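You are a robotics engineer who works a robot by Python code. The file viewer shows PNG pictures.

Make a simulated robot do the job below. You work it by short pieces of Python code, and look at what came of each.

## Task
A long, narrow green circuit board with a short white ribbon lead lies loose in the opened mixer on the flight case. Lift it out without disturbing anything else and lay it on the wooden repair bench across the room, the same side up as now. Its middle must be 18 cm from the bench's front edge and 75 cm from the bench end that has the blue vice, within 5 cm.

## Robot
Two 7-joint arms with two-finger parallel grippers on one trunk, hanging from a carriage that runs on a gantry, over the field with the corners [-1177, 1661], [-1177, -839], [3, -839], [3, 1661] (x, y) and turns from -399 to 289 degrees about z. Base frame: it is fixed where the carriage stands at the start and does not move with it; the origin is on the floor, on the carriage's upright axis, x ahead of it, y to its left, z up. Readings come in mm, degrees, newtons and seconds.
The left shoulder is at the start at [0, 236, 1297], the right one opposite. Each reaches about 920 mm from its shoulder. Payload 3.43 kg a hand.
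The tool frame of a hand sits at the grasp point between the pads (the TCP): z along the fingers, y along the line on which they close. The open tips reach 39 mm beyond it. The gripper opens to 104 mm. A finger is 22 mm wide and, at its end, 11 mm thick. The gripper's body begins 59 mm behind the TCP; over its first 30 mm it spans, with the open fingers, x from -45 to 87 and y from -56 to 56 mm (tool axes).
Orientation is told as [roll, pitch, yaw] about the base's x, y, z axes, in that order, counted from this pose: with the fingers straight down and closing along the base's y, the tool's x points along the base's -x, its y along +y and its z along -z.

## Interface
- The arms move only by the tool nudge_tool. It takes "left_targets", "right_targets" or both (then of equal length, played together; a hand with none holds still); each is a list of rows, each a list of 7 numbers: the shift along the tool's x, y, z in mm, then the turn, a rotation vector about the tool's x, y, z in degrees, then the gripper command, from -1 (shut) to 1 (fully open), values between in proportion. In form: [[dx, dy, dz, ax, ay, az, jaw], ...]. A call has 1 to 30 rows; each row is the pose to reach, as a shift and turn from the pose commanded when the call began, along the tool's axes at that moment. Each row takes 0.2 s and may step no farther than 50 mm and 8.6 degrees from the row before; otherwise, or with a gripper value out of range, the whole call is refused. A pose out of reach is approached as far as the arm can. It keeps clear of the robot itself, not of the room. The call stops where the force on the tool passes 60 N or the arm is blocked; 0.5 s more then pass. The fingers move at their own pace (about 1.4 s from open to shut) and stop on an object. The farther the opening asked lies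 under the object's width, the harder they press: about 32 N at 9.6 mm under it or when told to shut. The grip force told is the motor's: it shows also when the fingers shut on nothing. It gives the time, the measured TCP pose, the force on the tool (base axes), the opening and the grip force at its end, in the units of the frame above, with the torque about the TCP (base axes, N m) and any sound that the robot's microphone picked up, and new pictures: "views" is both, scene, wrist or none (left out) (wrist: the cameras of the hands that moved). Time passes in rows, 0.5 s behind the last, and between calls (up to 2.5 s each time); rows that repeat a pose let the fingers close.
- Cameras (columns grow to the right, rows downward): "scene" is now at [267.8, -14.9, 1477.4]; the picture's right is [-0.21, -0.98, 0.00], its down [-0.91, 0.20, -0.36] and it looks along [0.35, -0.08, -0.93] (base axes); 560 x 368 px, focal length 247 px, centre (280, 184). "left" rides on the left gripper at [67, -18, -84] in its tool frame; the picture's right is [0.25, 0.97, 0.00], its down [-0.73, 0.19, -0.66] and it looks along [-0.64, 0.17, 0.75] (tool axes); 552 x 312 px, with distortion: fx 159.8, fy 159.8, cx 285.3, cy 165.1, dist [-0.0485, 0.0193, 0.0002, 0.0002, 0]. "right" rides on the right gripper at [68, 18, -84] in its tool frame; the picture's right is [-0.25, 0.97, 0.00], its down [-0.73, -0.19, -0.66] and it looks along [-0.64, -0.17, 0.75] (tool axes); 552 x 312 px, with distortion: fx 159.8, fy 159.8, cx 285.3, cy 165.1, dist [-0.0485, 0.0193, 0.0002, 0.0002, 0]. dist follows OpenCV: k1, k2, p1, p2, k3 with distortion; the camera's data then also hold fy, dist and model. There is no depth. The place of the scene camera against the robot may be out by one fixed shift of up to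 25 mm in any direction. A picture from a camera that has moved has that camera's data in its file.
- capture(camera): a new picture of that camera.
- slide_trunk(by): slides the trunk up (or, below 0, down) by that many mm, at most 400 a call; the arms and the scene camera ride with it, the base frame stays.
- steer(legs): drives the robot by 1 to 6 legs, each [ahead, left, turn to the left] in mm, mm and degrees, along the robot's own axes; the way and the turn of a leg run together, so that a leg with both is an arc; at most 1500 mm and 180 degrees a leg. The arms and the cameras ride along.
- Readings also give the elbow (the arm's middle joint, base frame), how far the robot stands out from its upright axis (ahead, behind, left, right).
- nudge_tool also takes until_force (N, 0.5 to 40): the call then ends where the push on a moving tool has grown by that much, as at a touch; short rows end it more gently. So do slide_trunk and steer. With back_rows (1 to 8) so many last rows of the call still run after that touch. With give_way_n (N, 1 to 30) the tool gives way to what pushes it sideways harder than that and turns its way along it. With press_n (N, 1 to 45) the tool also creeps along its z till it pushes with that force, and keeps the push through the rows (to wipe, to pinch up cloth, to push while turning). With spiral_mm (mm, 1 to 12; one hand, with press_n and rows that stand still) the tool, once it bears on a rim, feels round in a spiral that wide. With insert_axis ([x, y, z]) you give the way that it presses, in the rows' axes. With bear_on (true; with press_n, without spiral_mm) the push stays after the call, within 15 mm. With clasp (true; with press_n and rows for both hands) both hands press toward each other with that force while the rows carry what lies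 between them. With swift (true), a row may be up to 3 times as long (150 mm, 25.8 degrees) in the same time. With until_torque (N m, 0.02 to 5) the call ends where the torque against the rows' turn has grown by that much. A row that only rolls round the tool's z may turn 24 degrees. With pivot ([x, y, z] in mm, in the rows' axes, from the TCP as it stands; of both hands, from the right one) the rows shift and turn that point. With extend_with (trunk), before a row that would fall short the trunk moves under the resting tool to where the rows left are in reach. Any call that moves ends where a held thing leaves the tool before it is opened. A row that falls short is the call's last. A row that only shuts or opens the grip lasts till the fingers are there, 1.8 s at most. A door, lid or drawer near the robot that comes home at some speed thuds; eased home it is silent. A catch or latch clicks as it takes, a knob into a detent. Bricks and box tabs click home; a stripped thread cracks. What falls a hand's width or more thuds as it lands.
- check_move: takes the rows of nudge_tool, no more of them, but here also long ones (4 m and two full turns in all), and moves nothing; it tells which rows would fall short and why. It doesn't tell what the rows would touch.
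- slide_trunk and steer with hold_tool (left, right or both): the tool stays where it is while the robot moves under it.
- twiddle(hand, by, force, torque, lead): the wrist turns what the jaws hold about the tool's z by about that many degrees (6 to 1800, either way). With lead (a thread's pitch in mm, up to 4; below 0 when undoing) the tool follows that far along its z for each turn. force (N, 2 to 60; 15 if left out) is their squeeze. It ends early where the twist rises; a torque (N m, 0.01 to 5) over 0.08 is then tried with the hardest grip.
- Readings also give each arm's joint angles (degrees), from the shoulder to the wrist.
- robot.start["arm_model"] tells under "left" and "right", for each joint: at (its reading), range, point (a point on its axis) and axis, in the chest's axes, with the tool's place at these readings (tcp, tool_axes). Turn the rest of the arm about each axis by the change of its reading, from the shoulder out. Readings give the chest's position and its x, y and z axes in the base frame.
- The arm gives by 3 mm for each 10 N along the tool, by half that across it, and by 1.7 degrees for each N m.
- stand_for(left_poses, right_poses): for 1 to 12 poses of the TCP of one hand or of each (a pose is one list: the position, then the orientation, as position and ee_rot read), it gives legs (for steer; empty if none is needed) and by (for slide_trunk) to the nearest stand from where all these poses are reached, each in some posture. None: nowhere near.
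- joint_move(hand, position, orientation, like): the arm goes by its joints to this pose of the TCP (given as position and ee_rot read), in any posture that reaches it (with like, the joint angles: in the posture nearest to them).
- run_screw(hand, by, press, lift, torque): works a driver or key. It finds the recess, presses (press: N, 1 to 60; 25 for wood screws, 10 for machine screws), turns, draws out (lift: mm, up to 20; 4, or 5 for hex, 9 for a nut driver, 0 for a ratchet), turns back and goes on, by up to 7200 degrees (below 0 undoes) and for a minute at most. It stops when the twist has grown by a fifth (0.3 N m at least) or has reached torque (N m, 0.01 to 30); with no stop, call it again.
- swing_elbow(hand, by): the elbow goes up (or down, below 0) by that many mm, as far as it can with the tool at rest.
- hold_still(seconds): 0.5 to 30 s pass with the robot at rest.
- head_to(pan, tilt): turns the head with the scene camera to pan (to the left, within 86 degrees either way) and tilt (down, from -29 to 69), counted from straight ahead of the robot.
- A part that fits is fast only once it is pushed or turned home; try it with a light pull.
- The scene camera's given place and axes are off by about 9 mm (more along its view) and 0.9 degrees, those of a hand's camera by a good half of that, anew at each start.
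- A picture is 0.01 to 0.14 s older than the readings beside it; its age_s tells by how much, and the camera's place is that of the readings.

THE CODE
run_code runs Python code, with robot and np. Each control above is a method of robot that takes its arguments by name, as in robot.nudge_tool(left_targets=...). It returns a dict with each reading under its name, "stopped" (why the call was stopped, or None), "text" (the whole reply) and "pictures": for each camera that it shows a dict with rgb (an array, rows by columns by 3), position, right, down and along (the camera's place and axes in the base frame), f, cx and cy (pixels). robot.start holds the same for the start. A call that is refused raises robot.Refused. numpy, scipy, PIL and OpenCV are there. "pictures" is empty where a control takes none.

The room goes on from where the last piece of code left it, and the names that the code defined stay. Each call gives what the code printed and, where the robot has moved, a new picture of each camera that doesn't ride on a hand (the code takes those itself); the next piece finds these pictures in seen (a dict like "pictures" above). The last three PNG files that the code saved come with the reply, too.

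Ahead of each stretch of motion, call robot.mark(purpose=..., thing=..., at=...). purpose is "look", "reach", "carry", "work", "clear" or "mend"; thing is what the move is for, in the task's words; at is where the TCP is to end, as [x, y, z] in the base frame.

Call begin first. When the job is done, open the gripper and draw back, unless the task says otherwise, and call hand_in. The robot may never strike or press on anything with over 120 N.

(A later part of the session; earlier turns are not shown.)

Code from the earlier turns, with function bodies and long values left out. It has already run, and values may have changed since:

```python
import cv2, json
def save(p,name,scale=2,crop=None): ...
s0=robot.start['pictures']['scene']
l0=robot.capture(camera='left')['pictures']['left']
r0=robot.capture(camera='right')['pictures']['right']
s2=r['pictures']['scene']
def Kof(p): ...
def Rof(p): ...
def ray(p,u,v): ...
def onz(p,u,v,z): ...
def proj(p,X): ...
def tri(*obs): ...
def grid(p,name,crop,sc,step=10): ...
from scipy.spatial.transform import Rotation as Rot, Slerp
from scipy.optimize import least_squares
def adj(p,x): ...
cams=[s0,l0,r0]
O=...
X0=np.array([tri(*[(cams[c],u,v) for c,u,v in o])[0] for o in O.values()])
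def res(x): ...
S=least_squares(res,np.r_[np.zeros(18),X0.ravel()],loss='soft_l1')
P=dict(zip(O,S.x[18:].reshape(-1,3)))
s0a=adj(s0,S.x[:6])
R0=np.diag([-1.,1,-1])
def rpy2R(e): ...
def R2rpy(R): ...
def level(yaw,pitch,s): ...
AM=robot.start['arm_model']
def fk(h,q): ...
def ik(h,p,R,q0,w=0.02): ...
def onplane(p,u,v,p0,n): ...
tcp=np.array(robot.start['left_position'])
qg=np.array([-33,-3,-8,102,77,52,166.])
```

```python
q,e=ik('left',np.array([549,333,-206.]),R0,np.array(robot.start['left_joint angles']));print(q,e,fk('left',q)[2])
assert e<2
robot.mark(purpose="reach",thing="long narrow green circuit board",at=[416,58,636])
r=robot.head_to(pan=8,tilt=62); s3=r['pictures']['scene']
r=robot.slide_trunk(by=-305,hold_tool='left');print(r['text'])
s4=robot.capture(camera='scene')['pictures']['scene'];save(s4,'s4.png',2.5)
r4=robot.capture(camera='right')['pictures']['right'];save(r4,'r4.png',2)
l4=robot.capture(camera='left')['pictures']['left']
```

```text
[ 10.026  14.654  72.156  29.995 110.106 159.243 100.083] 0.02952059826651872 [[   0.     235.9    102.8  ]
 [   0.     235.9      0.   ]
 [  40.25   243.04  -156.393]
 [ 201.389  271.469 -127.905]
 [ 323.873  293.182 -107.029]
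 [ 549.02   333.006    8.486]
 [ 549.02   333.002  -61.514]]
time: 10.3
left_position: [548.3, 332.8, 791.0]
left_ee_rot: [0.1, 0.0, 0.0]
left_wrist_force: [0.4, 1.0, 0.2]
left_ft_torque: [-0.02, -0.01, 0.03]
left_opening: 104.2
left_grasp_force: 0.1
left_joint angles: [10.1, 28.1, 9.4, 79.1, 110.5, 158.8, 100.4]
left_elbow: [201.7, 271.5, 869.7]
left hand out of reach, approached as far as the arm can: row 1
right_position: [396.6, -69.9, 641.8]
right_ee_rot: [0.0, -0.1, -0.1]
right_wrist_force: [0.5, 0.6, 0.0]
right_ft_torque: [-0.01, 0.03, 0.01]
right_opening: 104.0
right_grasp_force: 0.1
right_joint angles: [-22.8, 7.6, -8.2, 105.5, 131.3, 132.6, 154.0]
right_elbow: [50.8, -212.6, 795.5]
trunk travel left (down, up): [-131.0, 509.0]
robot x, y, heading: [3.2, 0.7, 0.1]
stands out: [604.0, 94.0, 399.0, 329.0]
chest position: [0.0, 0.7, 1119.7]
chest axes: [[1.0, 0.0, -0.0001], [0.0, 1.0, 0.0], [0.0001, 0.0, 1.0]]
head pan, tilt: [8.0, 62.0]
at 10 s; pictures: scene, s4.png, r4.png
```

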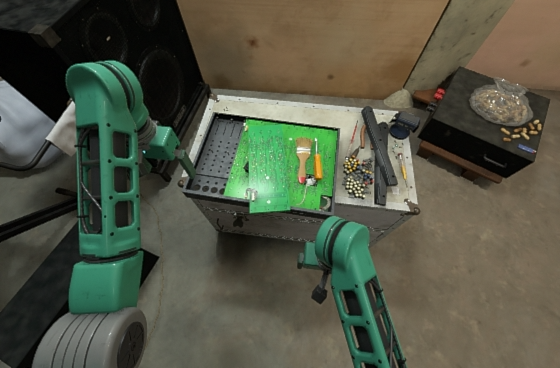

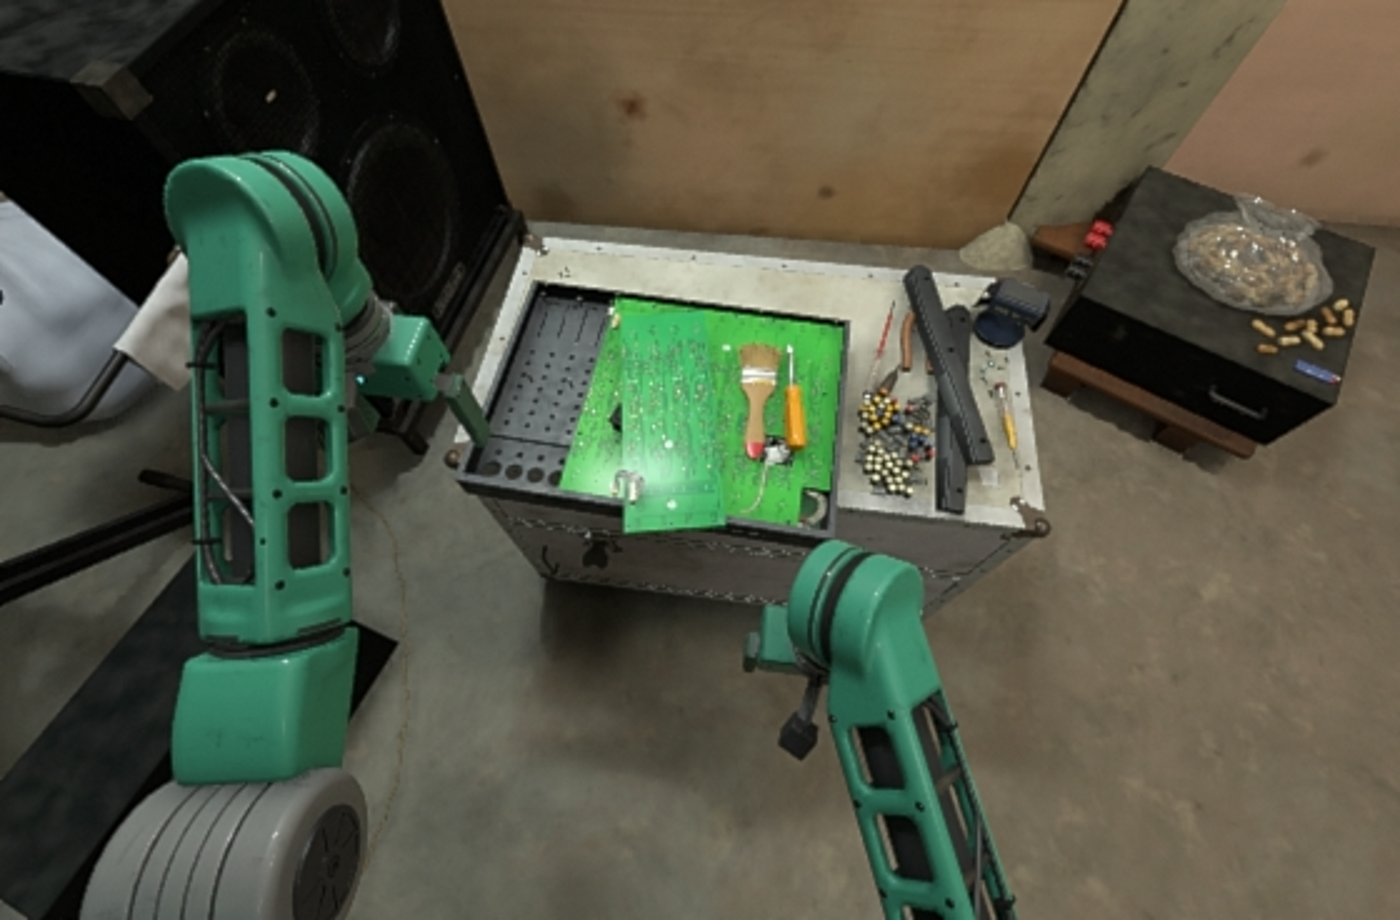

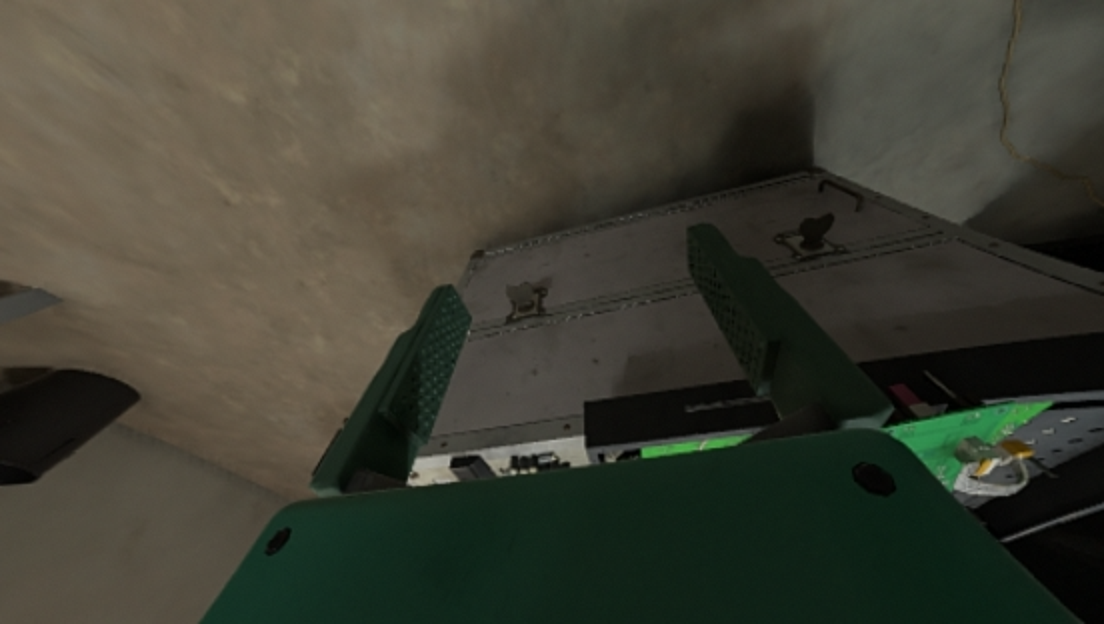

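```python
def bright(p,g=0.55):
    q=dict(p);q['rgb']=(255*(p['rgb']/255.)**g).astype(np.uint8);return q
grid(bright(r4),'a.png',(420,160,552,275),9)
grid(bright(s4,.8),'b.png',(225,110,325,225),9)
print(tri((r0,406,123),(r4,527,200.5)),tri((l0,114,3.5),(r4,527,200.5)))
```

```text
(array([509.359, 134.694, 636.369]), [3.4, 3.4]) (array([507.179, 136.091, 636.821]), [1.0, 1.0])
at 10 s; pictures: a.png, b.png
```

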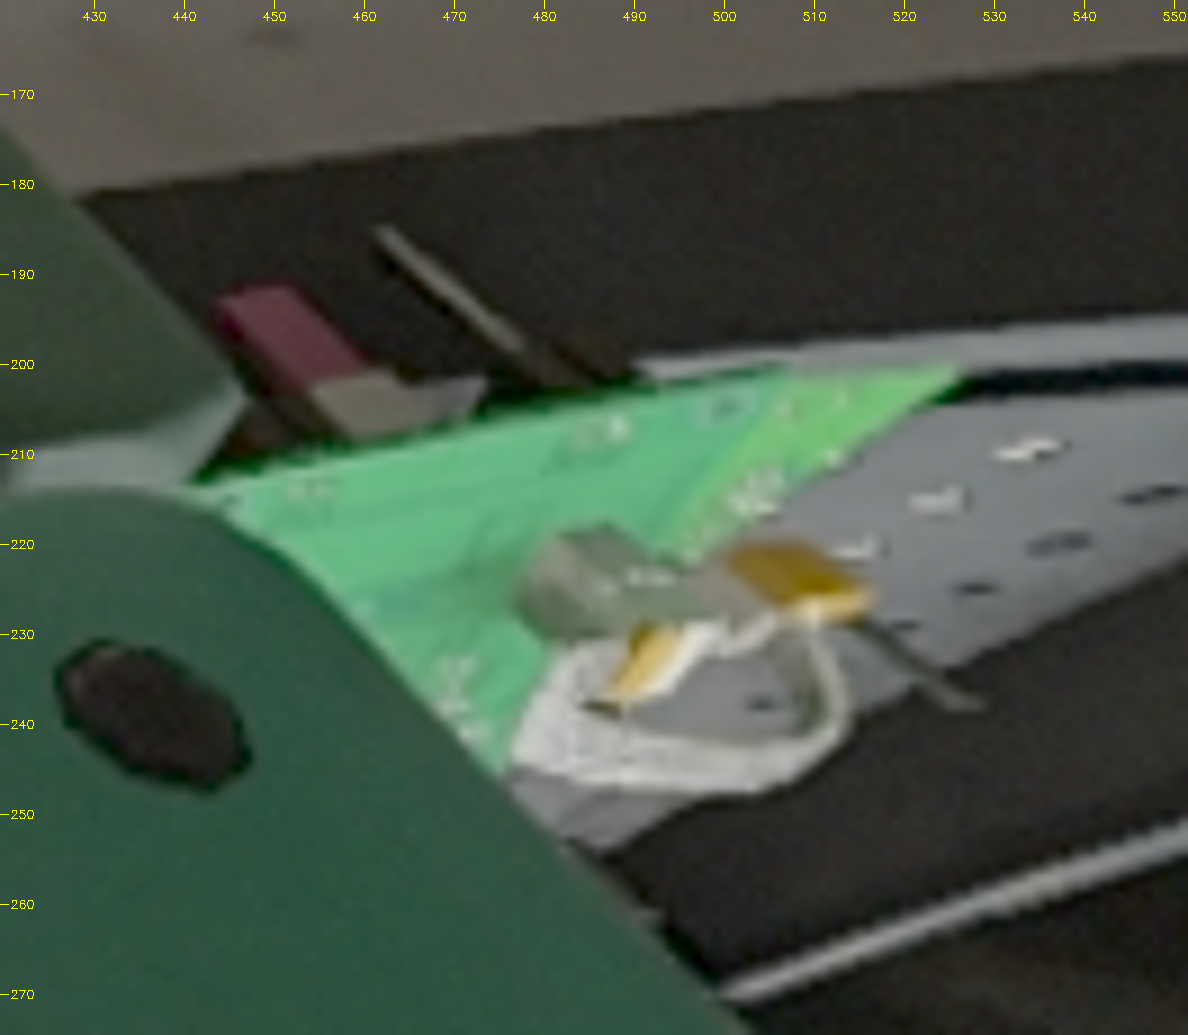

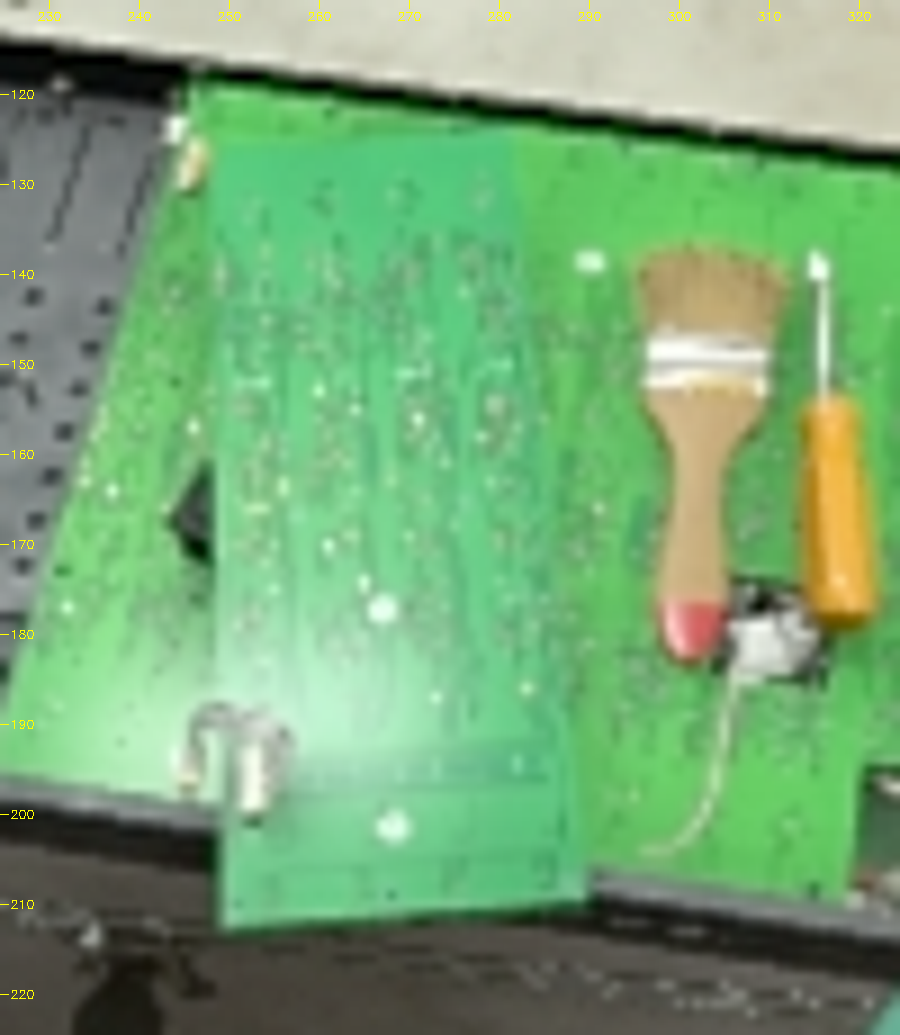

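```python
last=r
def pose(h,r=None):
    r=r or last;return np.array(r[h+'_position'],float),rpy2R(r[h+'_ee_rot'])
def rows_for(h,ps,Rs,js):
    p0,Ra=pose(h);return [[*map(float,Ra.T@(p-p0)),*map(float,np.degrees(Rot.from_matrix(Ra.T@R).as_rotvec())),float(j)] for p,R,j in zip(ps,Rs,js)]
def jaw(mm): return mm/52-1
def ease(n,a=.25):
    t=np.linspace(0,1,n+1);v=np.minimum(1,np.minimum((t[1:]+t[:-1])/2,1-(t[1:]+t[:-1])/2)/a+.15);return np.minimum(np.cumsum(v)/v.sum(),1)
def path(h,p1,R1,n,j0,j1,via=None):
    p0,Ra=pose(h);p1=np.array(p1,float);R1=Ra if R1 is None else R1
    c=(p0+p1)/2 if via is None else np.array(via,float);ts=ease(n)
    sl=Slerp([0,1],Rot.from_matrix([Ra,R1]))
    return rows_for(h,[(1-t)**2*p0+2*t*(1-t)*c+t*t*p1 for t in ts],sl(ts).as_matrix(),j0+(j1-j0)*ts)
Rg=level(11.8,0,1)
L=path('left',[425,60,756],Rg,20,1,jaw(90),via=[450,220,775])
Rr=path('right',[385,-235,680],None,20,1,1)
print(robot.check_move(left_targets=L,right_targets=Rr)['text'])
```

```text
every row is in reach
at 10 s; pictures: scene
```

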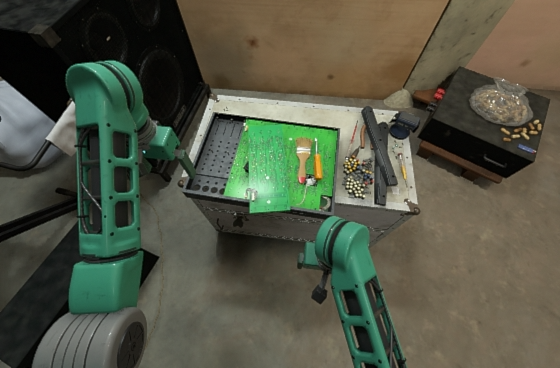

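```python
def show(r):
    print({k:r[k] for k in('stopped','time','left_position','left_ee_rot','left_wrist_force','left_ft_torque','left_opening','left_grasp_force','left_joint angles','right_position','chest position','trunk travel left (down, up)','robot x, y, heading')})
    ex=[l for l in r['text'].split('\n') if l.split(':')[0] not in robot.start];print(ex)
robot.mark(purpose="reach",thing="long narrow green circuit board",at=[425,60,634])
last=robot.nudge_tool(left_targets=L,right_targets=Rr,views='both');show(last)
l5=last['pictures']['left'];s5=last['pictures']['scene'];save(bright(l5,.7),'l5.png',2)
assert last['stopped'] is None and np.linalg.norm(pose('left')[0]-[425,60,756])<10
last=robot.slide_trunk(by=max(-122,last['trunk travel left (down, up)'][0]));show(last)
l6=robot.capture(camera='left')['pictures']['left'];save(bright(l6,.6),'l6.png',2.5)
```

```text
{'stopped': None, 'time': 14.7, 'left_position': [426.2, 59.9, 756.9], 'left_ee_rot': [90.0, -0.3, -78.4], 'left_wrist_force': [-1.9, 0.7, -0.3], 'left_ft_torque': [0.01, 0.0, 0.01], 'left_opening': 90.8, 'left_grasp_force': 0.0, 'left_joint angles': [-45.4, -15.5, -6.7, 111.4, 71.3, 66.8, 162.9], 'right_position': [385.5, -232.3, 679.2], 'chest position': [0.1, 0.7, 1120.0], 'trunk travel left (down, up)': [-131.0, 509.0], 'robot x, y, heading': [3.2, 0.7, 0.1]}
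["left joints allow a turn about the tool's z of: [330.0, -10.0]", "right joints allow a turn about the tool's z of: [50.0, -300.0]"]
{'stopped': None, 'time': 16.8, 'left_position': [426.4, 61.9, 636.6], 'left_ee_rot': [90.0, -0.3, -78.4], 'left_wrist_force': [0.6, 0.1, -0.3], 'left_ft_torque': [0.01, 0.01, 0.0], 'left_opening': 90.8, 'left_grasp_force': 0.1, 'left_joint angles': [-45.3, -14.7, -8.4, 112.6, 71.5, 66.8, 162.5], 'right_position': [385.8, -232.9, 558.0], 'chest position': [-0.1, -0.4, 996.6], 'trunk travel left (down, up)': [-9.0, 631.0], 'robot x, y, heading': [3.2, 0.7, 0.1]}
[]
at 17 s; pictures: scene, l5.png, l6.png
```

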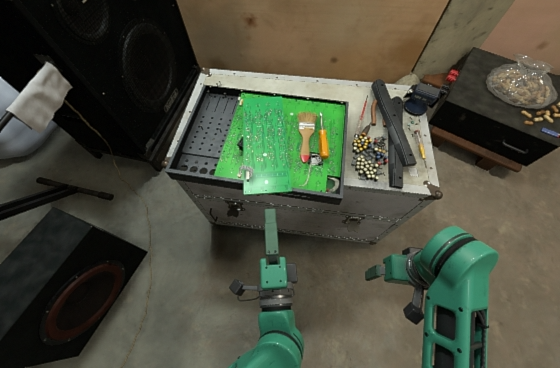

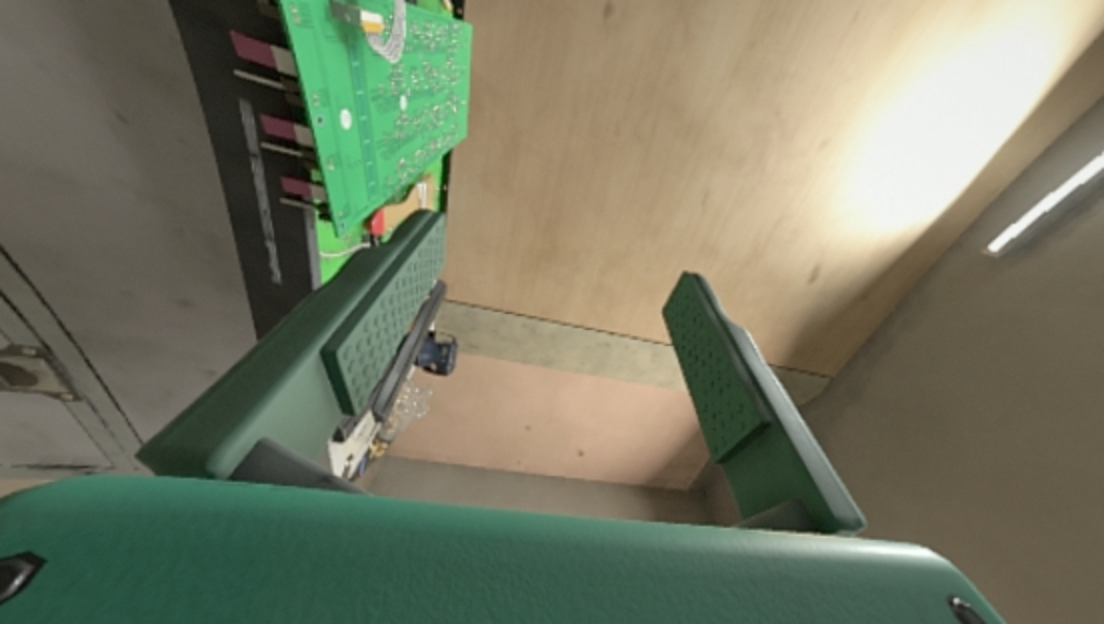

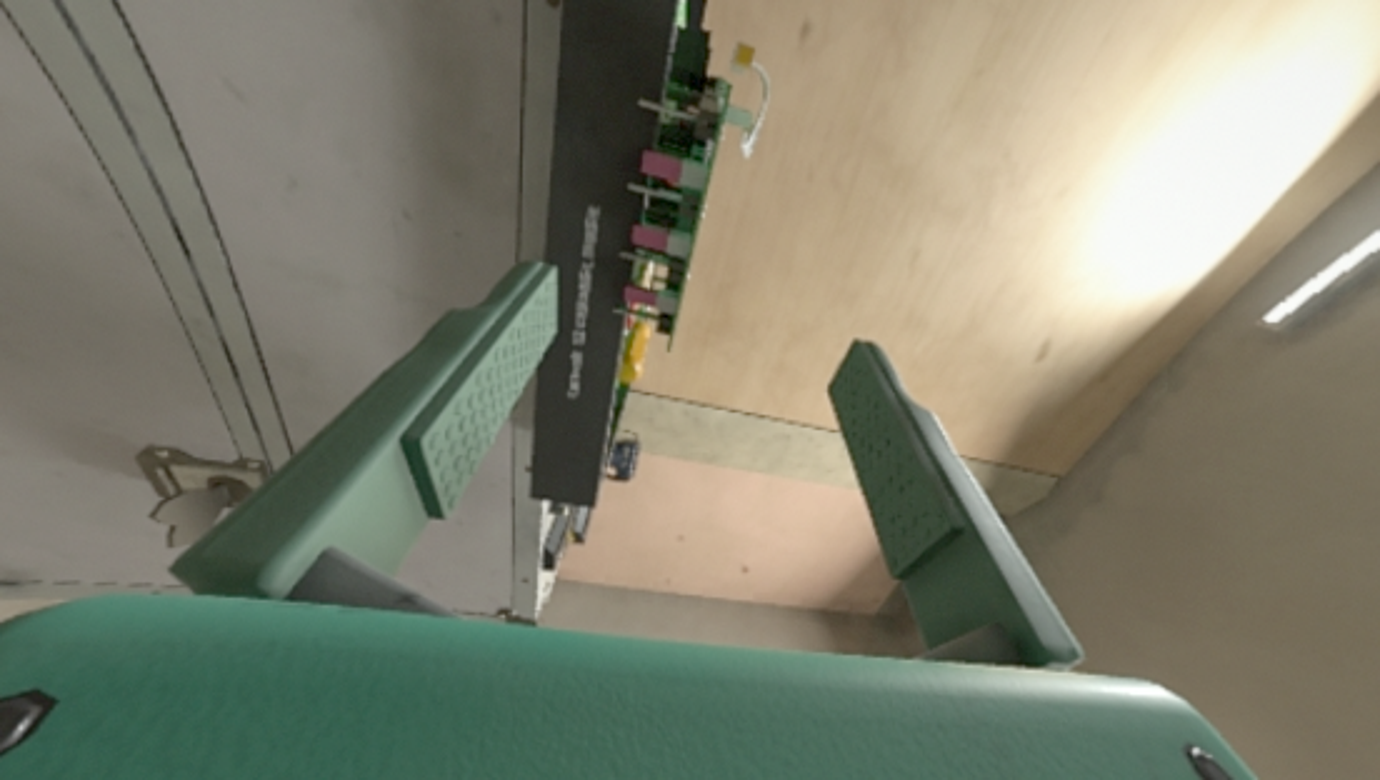

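```python
s6=seen['scene']
def avg(cam,n=6):
    ps=[robot.capture(camera=cam)['pictures'][cam] for _ in range(n)];q=dict(ps[-1]);q['rgb']=np.mean([p['rgb'] for p in ps],0).round().astype(np.uint8);return q
l6=avg('left',4)
def virt(p,target,f,W=1200,H=700,along=None):
    a=np.array(target,float)-p['position'] if along is None else np.array(along,float);a/=np.linalg.norm(a)
    rt=np.cross(a,[0,0,1]);rt/=np.linalg.norm(rt);dn=np.cross(a,rt)
    q=dict(position=np.array(p['position']),right=rt,down=dn,along=a,f=f,cx=W/2,cy=H/2)
    c=proj(q,target)[0];q['cx']+=W/2-c[0];q['cy']+=H/2-c[1]
    u,v=np.meshgrid(np.arange(W),np.arange(H))
    X=q['position']+100*(a+((u.ravel()-q['cx'])/f)[:,None]*rt+((v.ravel()-q['cy'])/f)[:,None]*dn)
    m=proj(p,X).reshape(H,W,2).astype(np.float32);q['rgb']=cv2.remap(p['rgb'],m[...,0],m[...,1],cv2.INTER_CUBIC);return q
v6=virt(bright(l6,.55),[523,85,625],1500,along=Rg[:,2]);grid(v6,'a.png',(0,0,1200,700),1,50)
v5=virt(bright(l5,.6),[523,85,635],1500);grid(v5,'b.png',(0,0,1200,700),1,50)
grid(bright(s6,.8),'c.png',(215,85,335,235),7)
```

```text
at 17 s; pictures: a.png, b.png, c.png
```

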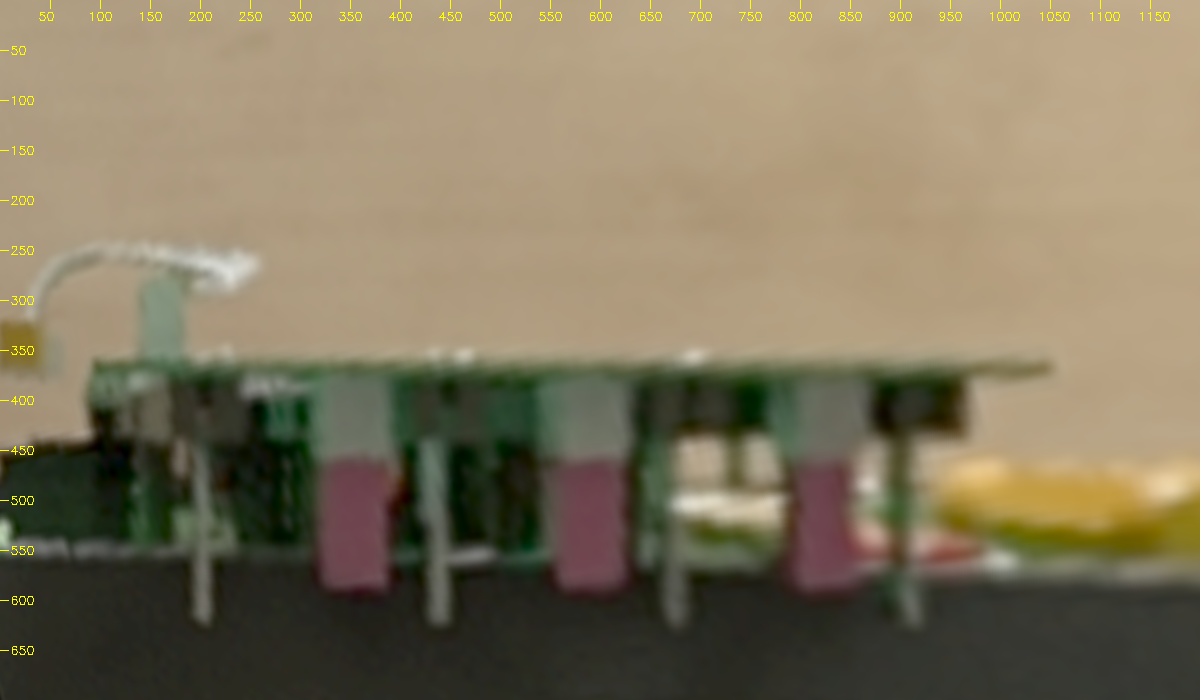

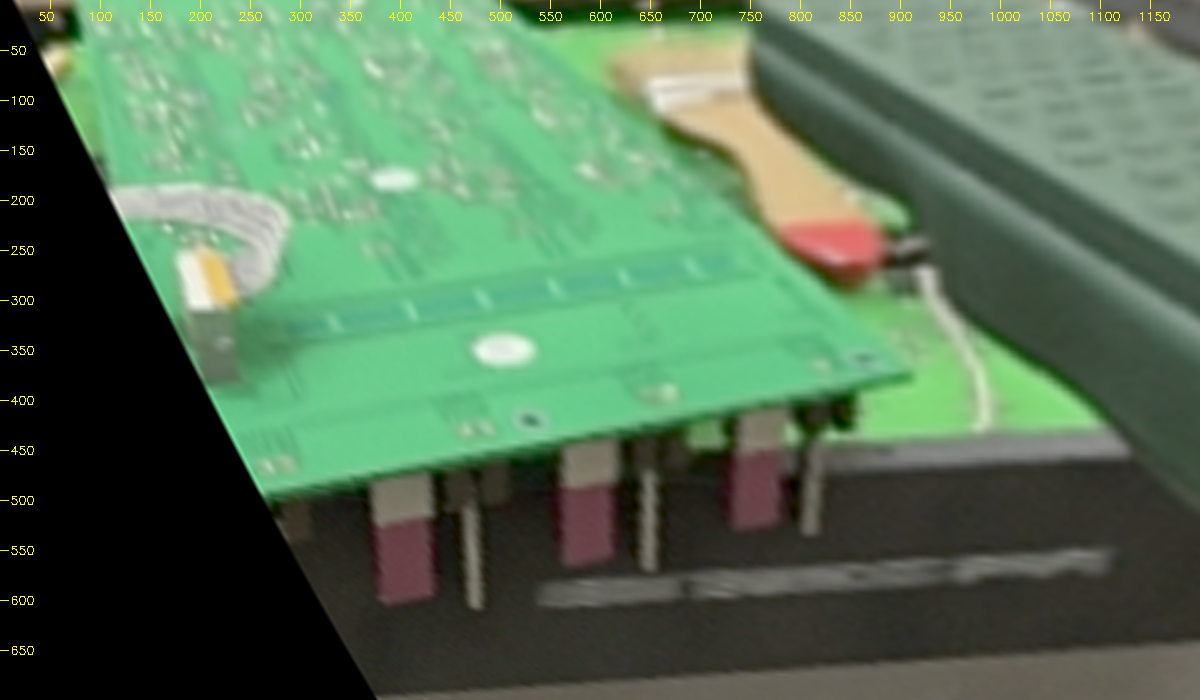

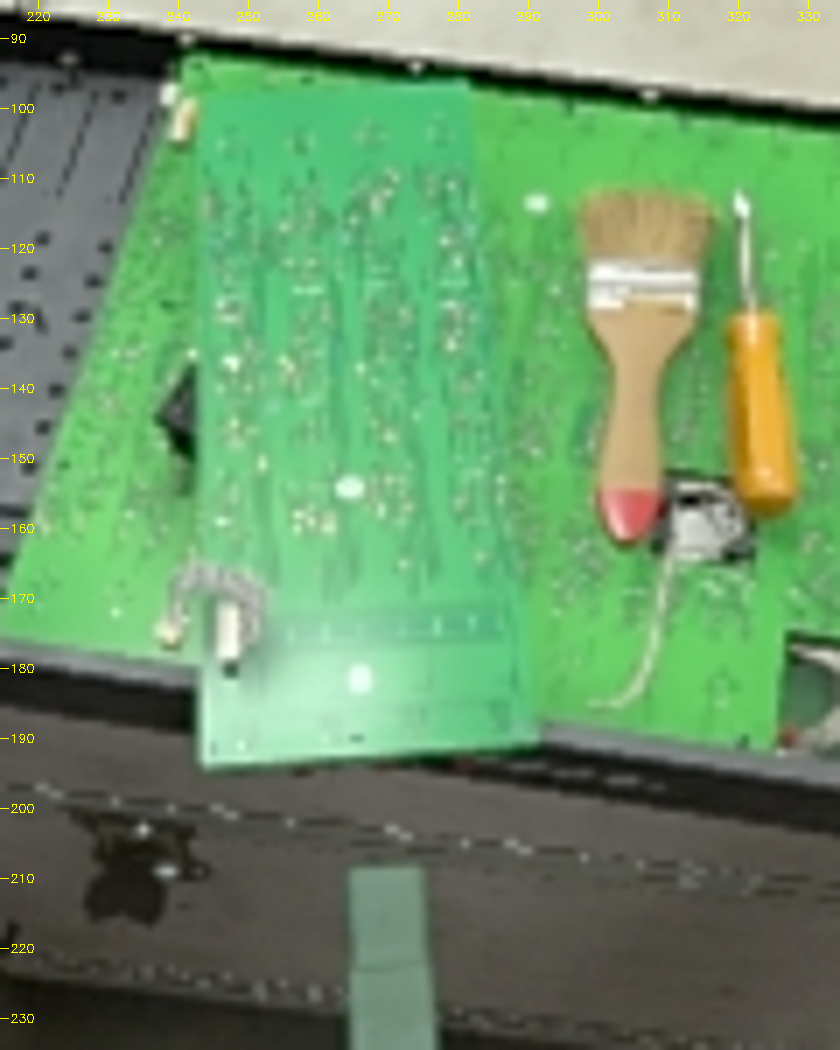

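```python
F=dict(NR=[(v6,1052,366),(v5,913,375)],b1=[(v6,355,591),(v5,409,602)],b2=[(v6,590,590),(v5,589,563)],b3=[(v6,826,590),(v5,755,528)],
b1t=[(v6,354,458),(v5,404,521)],b2t=[(v6,590,459),(v5,588,486)],b3t=[(v6,826,460),(v5,759,451)],
f2=[(v6,439,627),(v5,476,609)],f3=[(v6,676,628),(v5,649,572)],f4=[(v6,910,628),(v5,810,535)],conn=[(v6,162,280),(v5,207,311)],s2=[(v6,450,357),(v5,477,429)],s3=[(v6,690,357),(v5,660,393)])
Q={k:tri(*v) for k,v in F.items()}
NR=Q['NR'][0];ax=Rg[:,2];lf=Rg[:,0]
NL=onplane(v6,92,366,NR,ax);print(NL,NR,np.linalg.norm(NL-NR));C=(NL+NR)/2;print('C',C)
B=np.array([ax,lf,[0,0,1]])
for k,(X,e) in Q.items(): print(k,X,B@(X-C),e)
print('w1',tri((v5,504,350),(l0,80,35.6)),'w2',tri((v5,394,179),(l0,127,106.5)))
z=NR[2]
print('edge',onz(v5,270,497,z),onz(v5,913,375,z),onz(v5,510,0,z), onz(l5,236,12,z),onz(l5,233.5,68,z))
# rim
for x in(550,555,560,565):
    print(x,[onplane(p,u,v,[x,0,0],np.array([1,0,0])) for p,u,v in[(v6,100,556),(v6,1100,583),(v5,850,470),(v5,1120,455)]])
```

```text
[506.724 145.204 622.925] [530.133  33.152 622.914] 114.4714370780099
C [518.429  89.178 622.919]
NR [530.133  33.152 622.914] [ -0.    -57.236  -0.006] [0.7, 0.7]
b1 [518.797 114.888 595.25 ] [  5.618  25.092 -27.669] [0.5, 0.5]
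b2 [524.89   86.23  595.362] [  5.722  -4.207 -27.557] [0.3, 0.3]
b3 [530.798  57.664 595.374] [  5.664 -33.377 -27.545] [0.3, 0.3]
b1t [516.713 114.821 611.772] [  3.564  25.452 -11.148] [0.3, 0.3]
b2t [522.516  86.577 611.654] [  3.469  -3.381 -11.266] [0.3, 0.3]
b3t [529.084  58.16  611.514] [  4.087 -32.541 -11.406] [0.4, 0.4]
f2 [521.497 104.623 590.717] [  6.161  14.492 -32.202] [0.4, 0.4]
f3 [527.532  75.851 590.599] [  6.186 -14.907 -32.321] [0.4, 0.4]
f4 [534.327  47.045 590.489] [  6.946 -44.494 -32.431] [0.3, 0.3]
conn [541.343 142.515 636.22 ] [33.337 47.524 13.301] [0.5, 0.5]
s2 [520.927 103.262 624.202] [ 5.325 13.275  1.283] [0.3, 0.3]
s3 [527.712  74.407 624.226] [  6.066 -16.357   1.307] [0.6, 0.6]
w1 (array([545.36 ,  92.442, 631.642]), [8.6, 8.6]) w2 (array([624.762, 108.891, 630.869]), [8.8, 8.8])
edge [508.717 133.068 622.914] [530.381  33.788 622.914] [762.748  79.028 622.914] [815.932 211.508 622.914] [845.016  98.074 622.914]
550 [array([550.   , 152.66 , 595.944]), array([550.   ,  19.072, 594.996]), array([550.   ,  36.011, 592.721]), array([550.   , -15.264, 591.584])]
555 [array([555.   , 153.635, 595.461]), array([555.   ,  17.009, 594.491]), array([555.   ,  34.303, 589.391]), array([555.   , -18.14 , 588.229])]
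560 [array([560.   , 154.609, 594.978]), array([560.   ,  14.946, 593.986]), array([560.   ,  32.594, 586.061]), array([560.   , -21.016, 584.873])]
565 [array([565.   , 155.584, 594.494]), array([565.   ,  12.883, 593.481]), array([565.   ,  30.886, 582.731]), array([565.   , -23.892, 581.517])]
at 17 s; pictures: none, as the robot has not moved
```

```python
grid(bright(l6,.55),'a.png',(140,90,410,250),5,10)
grid(bright(l0,.45),'b.png',(140,90,410,250),5,10)
grid(bright(l5,.7),'c.png',(100,0,260,140),7,10)
```

```text
at 17 s; pictures: a.png, b.png, c.png
```

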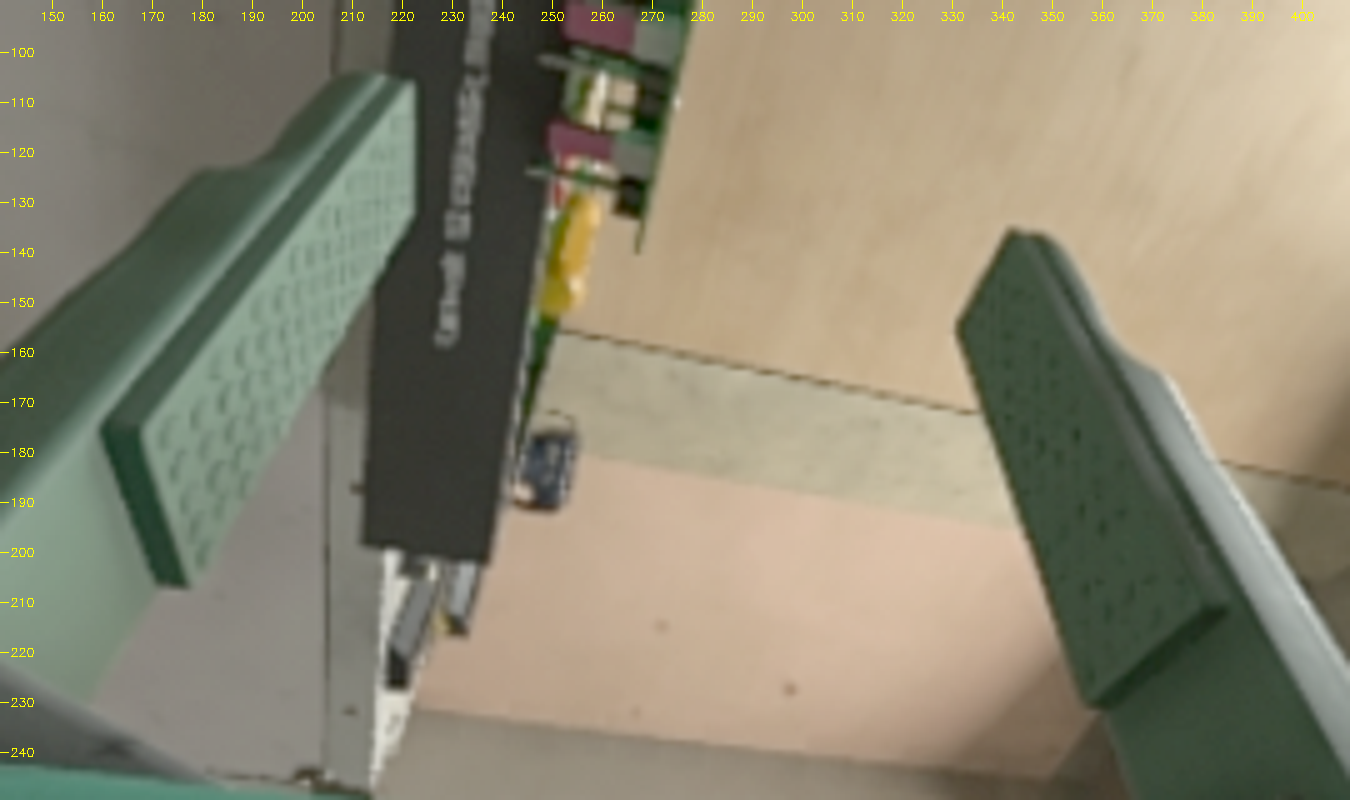

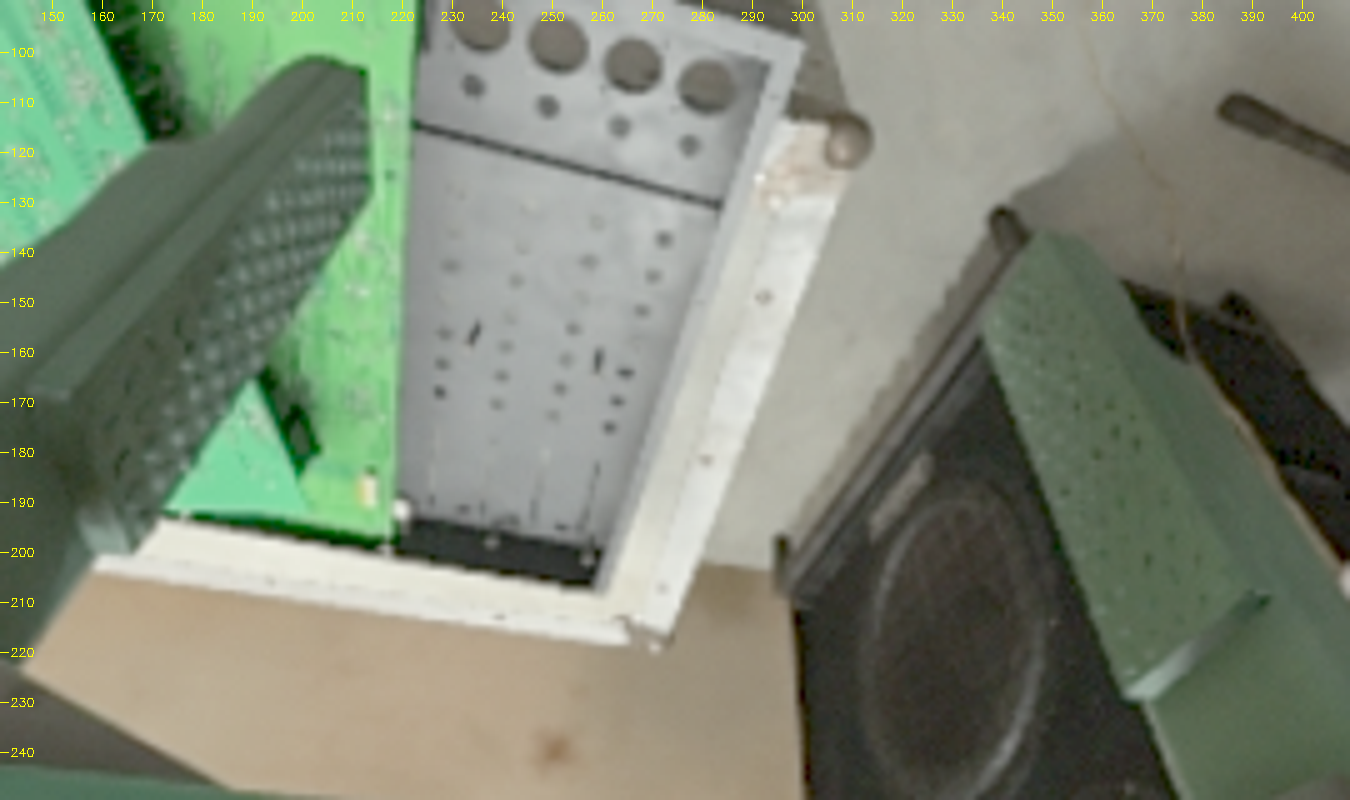

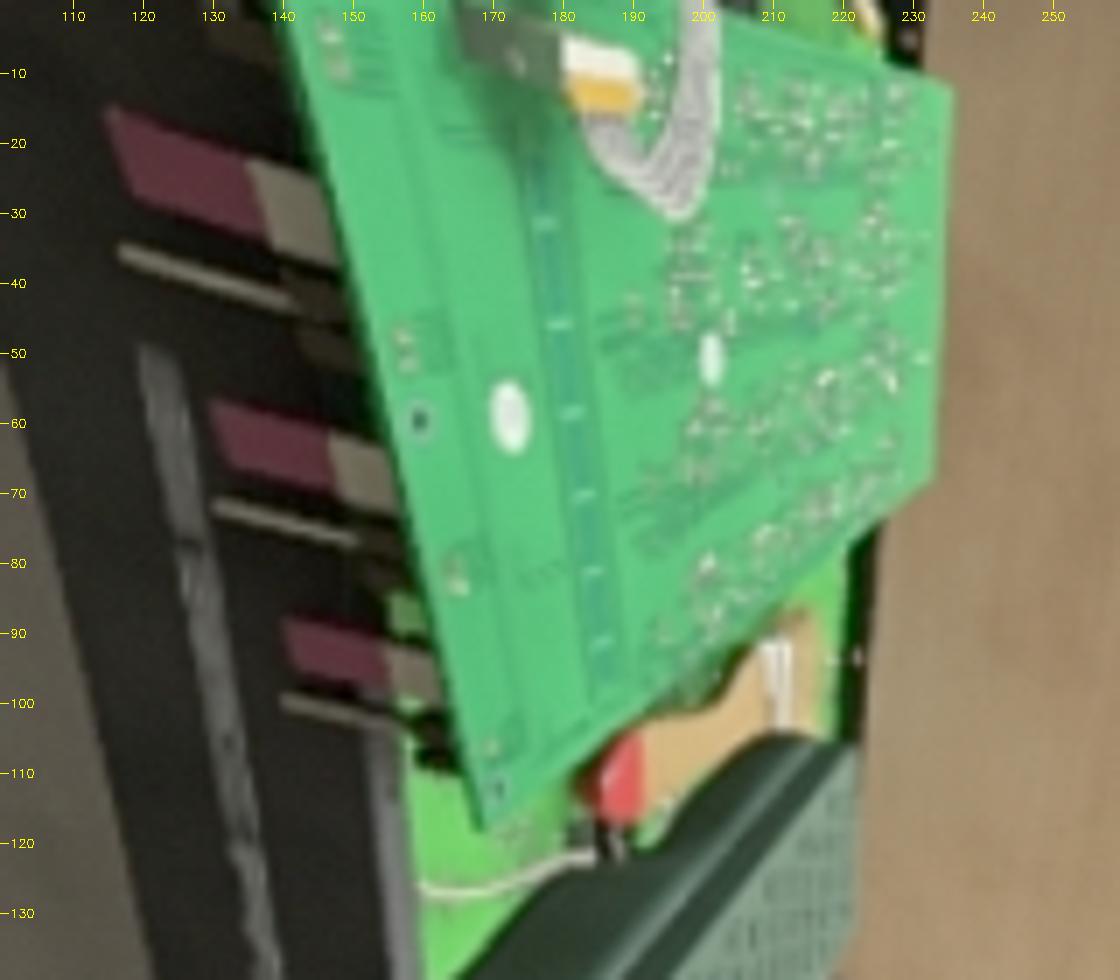

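```python
def adjc(p,x):
    q=dict(p);Rc=Rof(p).T;q['position']=np.array(p['position'])+Rc@x[:3]
    Rn=Rc@Rot.from_rotvec(np.radians(x[3:6])).as_matrix();q['right'],q['down'],q['along']=Rn.T;return q
pics=dict(s0=s0,s4=s4,s6=s6,l0=l0,l5=l5,l6=l6,r0=r0,r4=r4)
def back(v,p,u,w):
    o,d=ray(v,u,w);return tuple(proj(p,o+100*d)[0])
O=dict(
NL=[('s0',221.7,211),('l0',114,3.5),('r0',406,123),('r4',508.5,200.3),('s4',249,212.7),('s6',243.2,194.3),('l6',*back(v6,l6,92,364))],
NR=[('s0',252.5,197.5),('s4',290,209.7),('s6',291.7,190.7),('l5',168.7,118.3),('l6',*back(v6,l6,1052,364))],
FL=[('s0',194,138),('l0',201,192.5),('l5',235.7,12),('s6',243,98.5)],
FR=[('s0',222,128),('r0',366.5,217),('l5',233,68),('s6',281.5,96),('s4',281.5,123.7)],
w1=[('s0',233.7,197),('l0',80,35.6),('l5',172.3,59.3),('s6',265.8,181.6),('s4',268.2,201.3)],
w2=[('s0',225.8,177.5),('l0',127,106.5),('l5',201,50.8),('s6',264.4,154.2),('s4',267,177.2)],
mixNL=[('s0',160,213.5),('l0',300.5,98),('r0',516.5,113.5)],
mixFR=[('s0',271.5,116),('r0',306,223)],
mixNR=[('r0',289.5,153.5),('r4',292.5,224),('l6',237.3,202.5)],
mixNRb=[('r0',289.5,144),('r4',292,201),('l6',212,198.5)],
w3=[('s0',233.5,137.5),('r0',352.5,204),('s6',291.2,113.5),('s4',290.1,138.6)],
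conn=[('s0',192.5,140),('l0',213.3,187),('s6',240.7,101.7),('l5',223.5,2)],
hole=[('l0',58.5,3),('l5',159.4,59.6),('s6',265.3,190)])
for k in('b1','b2','b3','f2','f3','f4','b2t'):
    O[k]=[('l6',*back(v6,l6,*F[k][0][1:])),('l5',*back(v5,l5,*F[k][1][1:]))]
pad={'l6':(last,[(1,-1,1,222.5,106),(-1,-1,1,222.7,132),(1,-1,0,167.5,175),(-1,-1,0,177.3,207),(1,1,1,341.5,135.5),(-1,1,1,330.7,155.5),(-1,1,0,357.5,231),(1,1,0,380,210.5)]),
'l0':(robot.start,[(1,-1,1,212.7,103.5),(-1,-1,1,213.8,128.8),(1,-1,0,153,169),(-1,-1,0,166,200),(1,1,1,347,136),(-1,1,1,336,155),(-1,1,0,364,229),(1,1,0,388.5,208.5)])}
X0=np.array([tri(*[(pics[c],u,v) for c,u,v in o])[0] for o in O.values()])
ci=dict(s=0,l=1,r=2)
def res(x):
    cs={k:adjc(p,x[6*ci[k[0]]:6*ci[k[0]]+6]) for k,p in pics.items()};X=x[22:].reshape(-1,3);r=[]
    for Pp,o in zip(X,O.values()):
        for c,u,v in o: r+=list((proj(cs[c],Pp)[0]-[u,v])/0.6)
    w,d,z0,z1=x[18:22]
    for c,(rr,ob) in pad.items():
        p,R=pose('left',rr)
        for a,b,t,u,v in ob: r+=list((proj(cs[c],p+R@[a*w,b*(rr['left_opening']/2+d),z1 if t else z0])[0]-[u,v])/0.6)
    r+=list(x[:18]/np.array([12]*3+[.7]*3+([4]*3+[.4]*3)*2));r+=[(w-11)/1,d/1,(z1-39)/1];return np.array(r)
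S=least_squares(res,np.r_[np.zeros(18),11,0,-35,39,X0.ravel()],loss='soft_l1')
CAL=S.x[:18].reshape(3,6);print(CAL,S.x[18:22],S.cost,len(S.fun),np.abs(S.fun).max())
P=dict(zip(O,S.x[22:].reshape(-1,3)))
for k in P: print(k,P[k])
def cal(p,c): return adjc(p,CAL[ci[c]])
a=(P['FL']+P['FR']-P['NL']-P['NR'])/2;print(np.linalg.norm(a),np.degrees(np.arctan2(a[1],a[0])),np.linalg.norm(P['NL']-P['NR']))
```

```text
[[-14.679   6.551  23.502  -1.091   0.474   0.201]
 [  2.928  -3.064  11.943  -0.152   0.132  -0.253]
 [  1.206  -4.189  -1.827  -0.075   0.269  -0.239]] [ 10.264   0.564 -31.06   37.968] 67.41199505551819 187 7.273048123004979
NL [513.612 141.361 627.33 ]
NR [540.082  30.43  628.29 ]
FL [817.448 204.648 628.947]
FR [840.976  93.742 629.566]
w1 [553.933  94.287 630.075]
w2 [632.215 110.472 629.259]
mixNL [563.849 365.878 599.433]
mixFR [ 869.673 -107.617  605.556]
mixNR [549.005 -95.29  601.813]
mixNRb [548.694 -94.822 559.861]
w3 [813.326  59.83  591.06 ]
conn [834.384 218.905 596.308]
hole [530.925  92.454 630.445]
b1 [530.503 111.704 599.597]
b2 [536.732  82.981 599.798]
b3 [542.596  54.371 599.947]
f2 [533.275 101.394 595.091]
f3 [539.304  72.586 595.096]
f4 [546.124  43.7   595.103]
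b2t [534.304  83.426 616.109]
308.92345902836354 11.824028717463246 114.05018548890854
at 17 s; pictures: none, as the robot has not moved
```

```python
i=0
for k,o in O.items():
    for c,u,v in o:
        e=S.fun[i:i+2]*.6;i+=2
        if np.abs(e).max()>1.1: print(k,c,e)
print(S.fun[i:i+32].round(1)*.6)
mid=(P['f2']+P['f3'])/2;E=mid-ax*9.5;E[2]=614;print('E',E)
tgt=E-ax*(39+10)
robot.mark(purpose="reach",thing="long narrow green circuit board",at=list(map(float,E-ax*19)))
last6=last
last=robot.nudge_tool(left_targets=path('left',tgt,Rg,7,jaw(90),jaw(58)),views='both');show(last);last7=last
l7=avg('left',3);s7=avg('scene',3)
grid(bright(l7,.55),'a.png',(160,0,400,250),4,10)
grid(bright(s7,.8),'c.png',(230,160,310,230),12)
```

```text
mixNL s0 [-1.782 -0.12 ]
[ 1.98 -0.3   1.2  -1.32  4.38 -1.08  3.48 -2.46  0.96 -0.42  0.6  -0.72
 -0.24 -1.02  0.66 -0.66 -0.54 -0.   -0.96 -0.06 -3.96  1.02 -3.9   1.44
 -0.06  0.72 -0.42  0.96 -0.42  1.26 -1.08  2.16]
E [526.99   85.047 614.   ]
{'stopped': None, 'time': 18.5, 'left_position': [476.8, 74.2, 612.3], 'left_ee_rot': [90.2, 0.1, -78.3], 'left_wrist_force': [-0.2, 0.3, 0.2], 'left_ft_torque': [0.01, 0.0, 0.0], 'left_opening': 58.4, 'left_grasp_force': 0.0, 'left_joint angles': [-37.4, -8.5, -9.0, 104.1, 71.4, 57.5, 169.2], 'right_position': [385.8, -233.0, 557.7], 'chest position': [-0.1, -0.5, 996.6], 'trunk travel left (down, up)': [-9.0, 631.0], 'robot x, y, heading': [3.2, 0.7, 0.1]}
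["left joints allow a turn about the tool's z of: [340.0, 0.0]"]
at 19 s; pictures: scene, a.png, c.png
```

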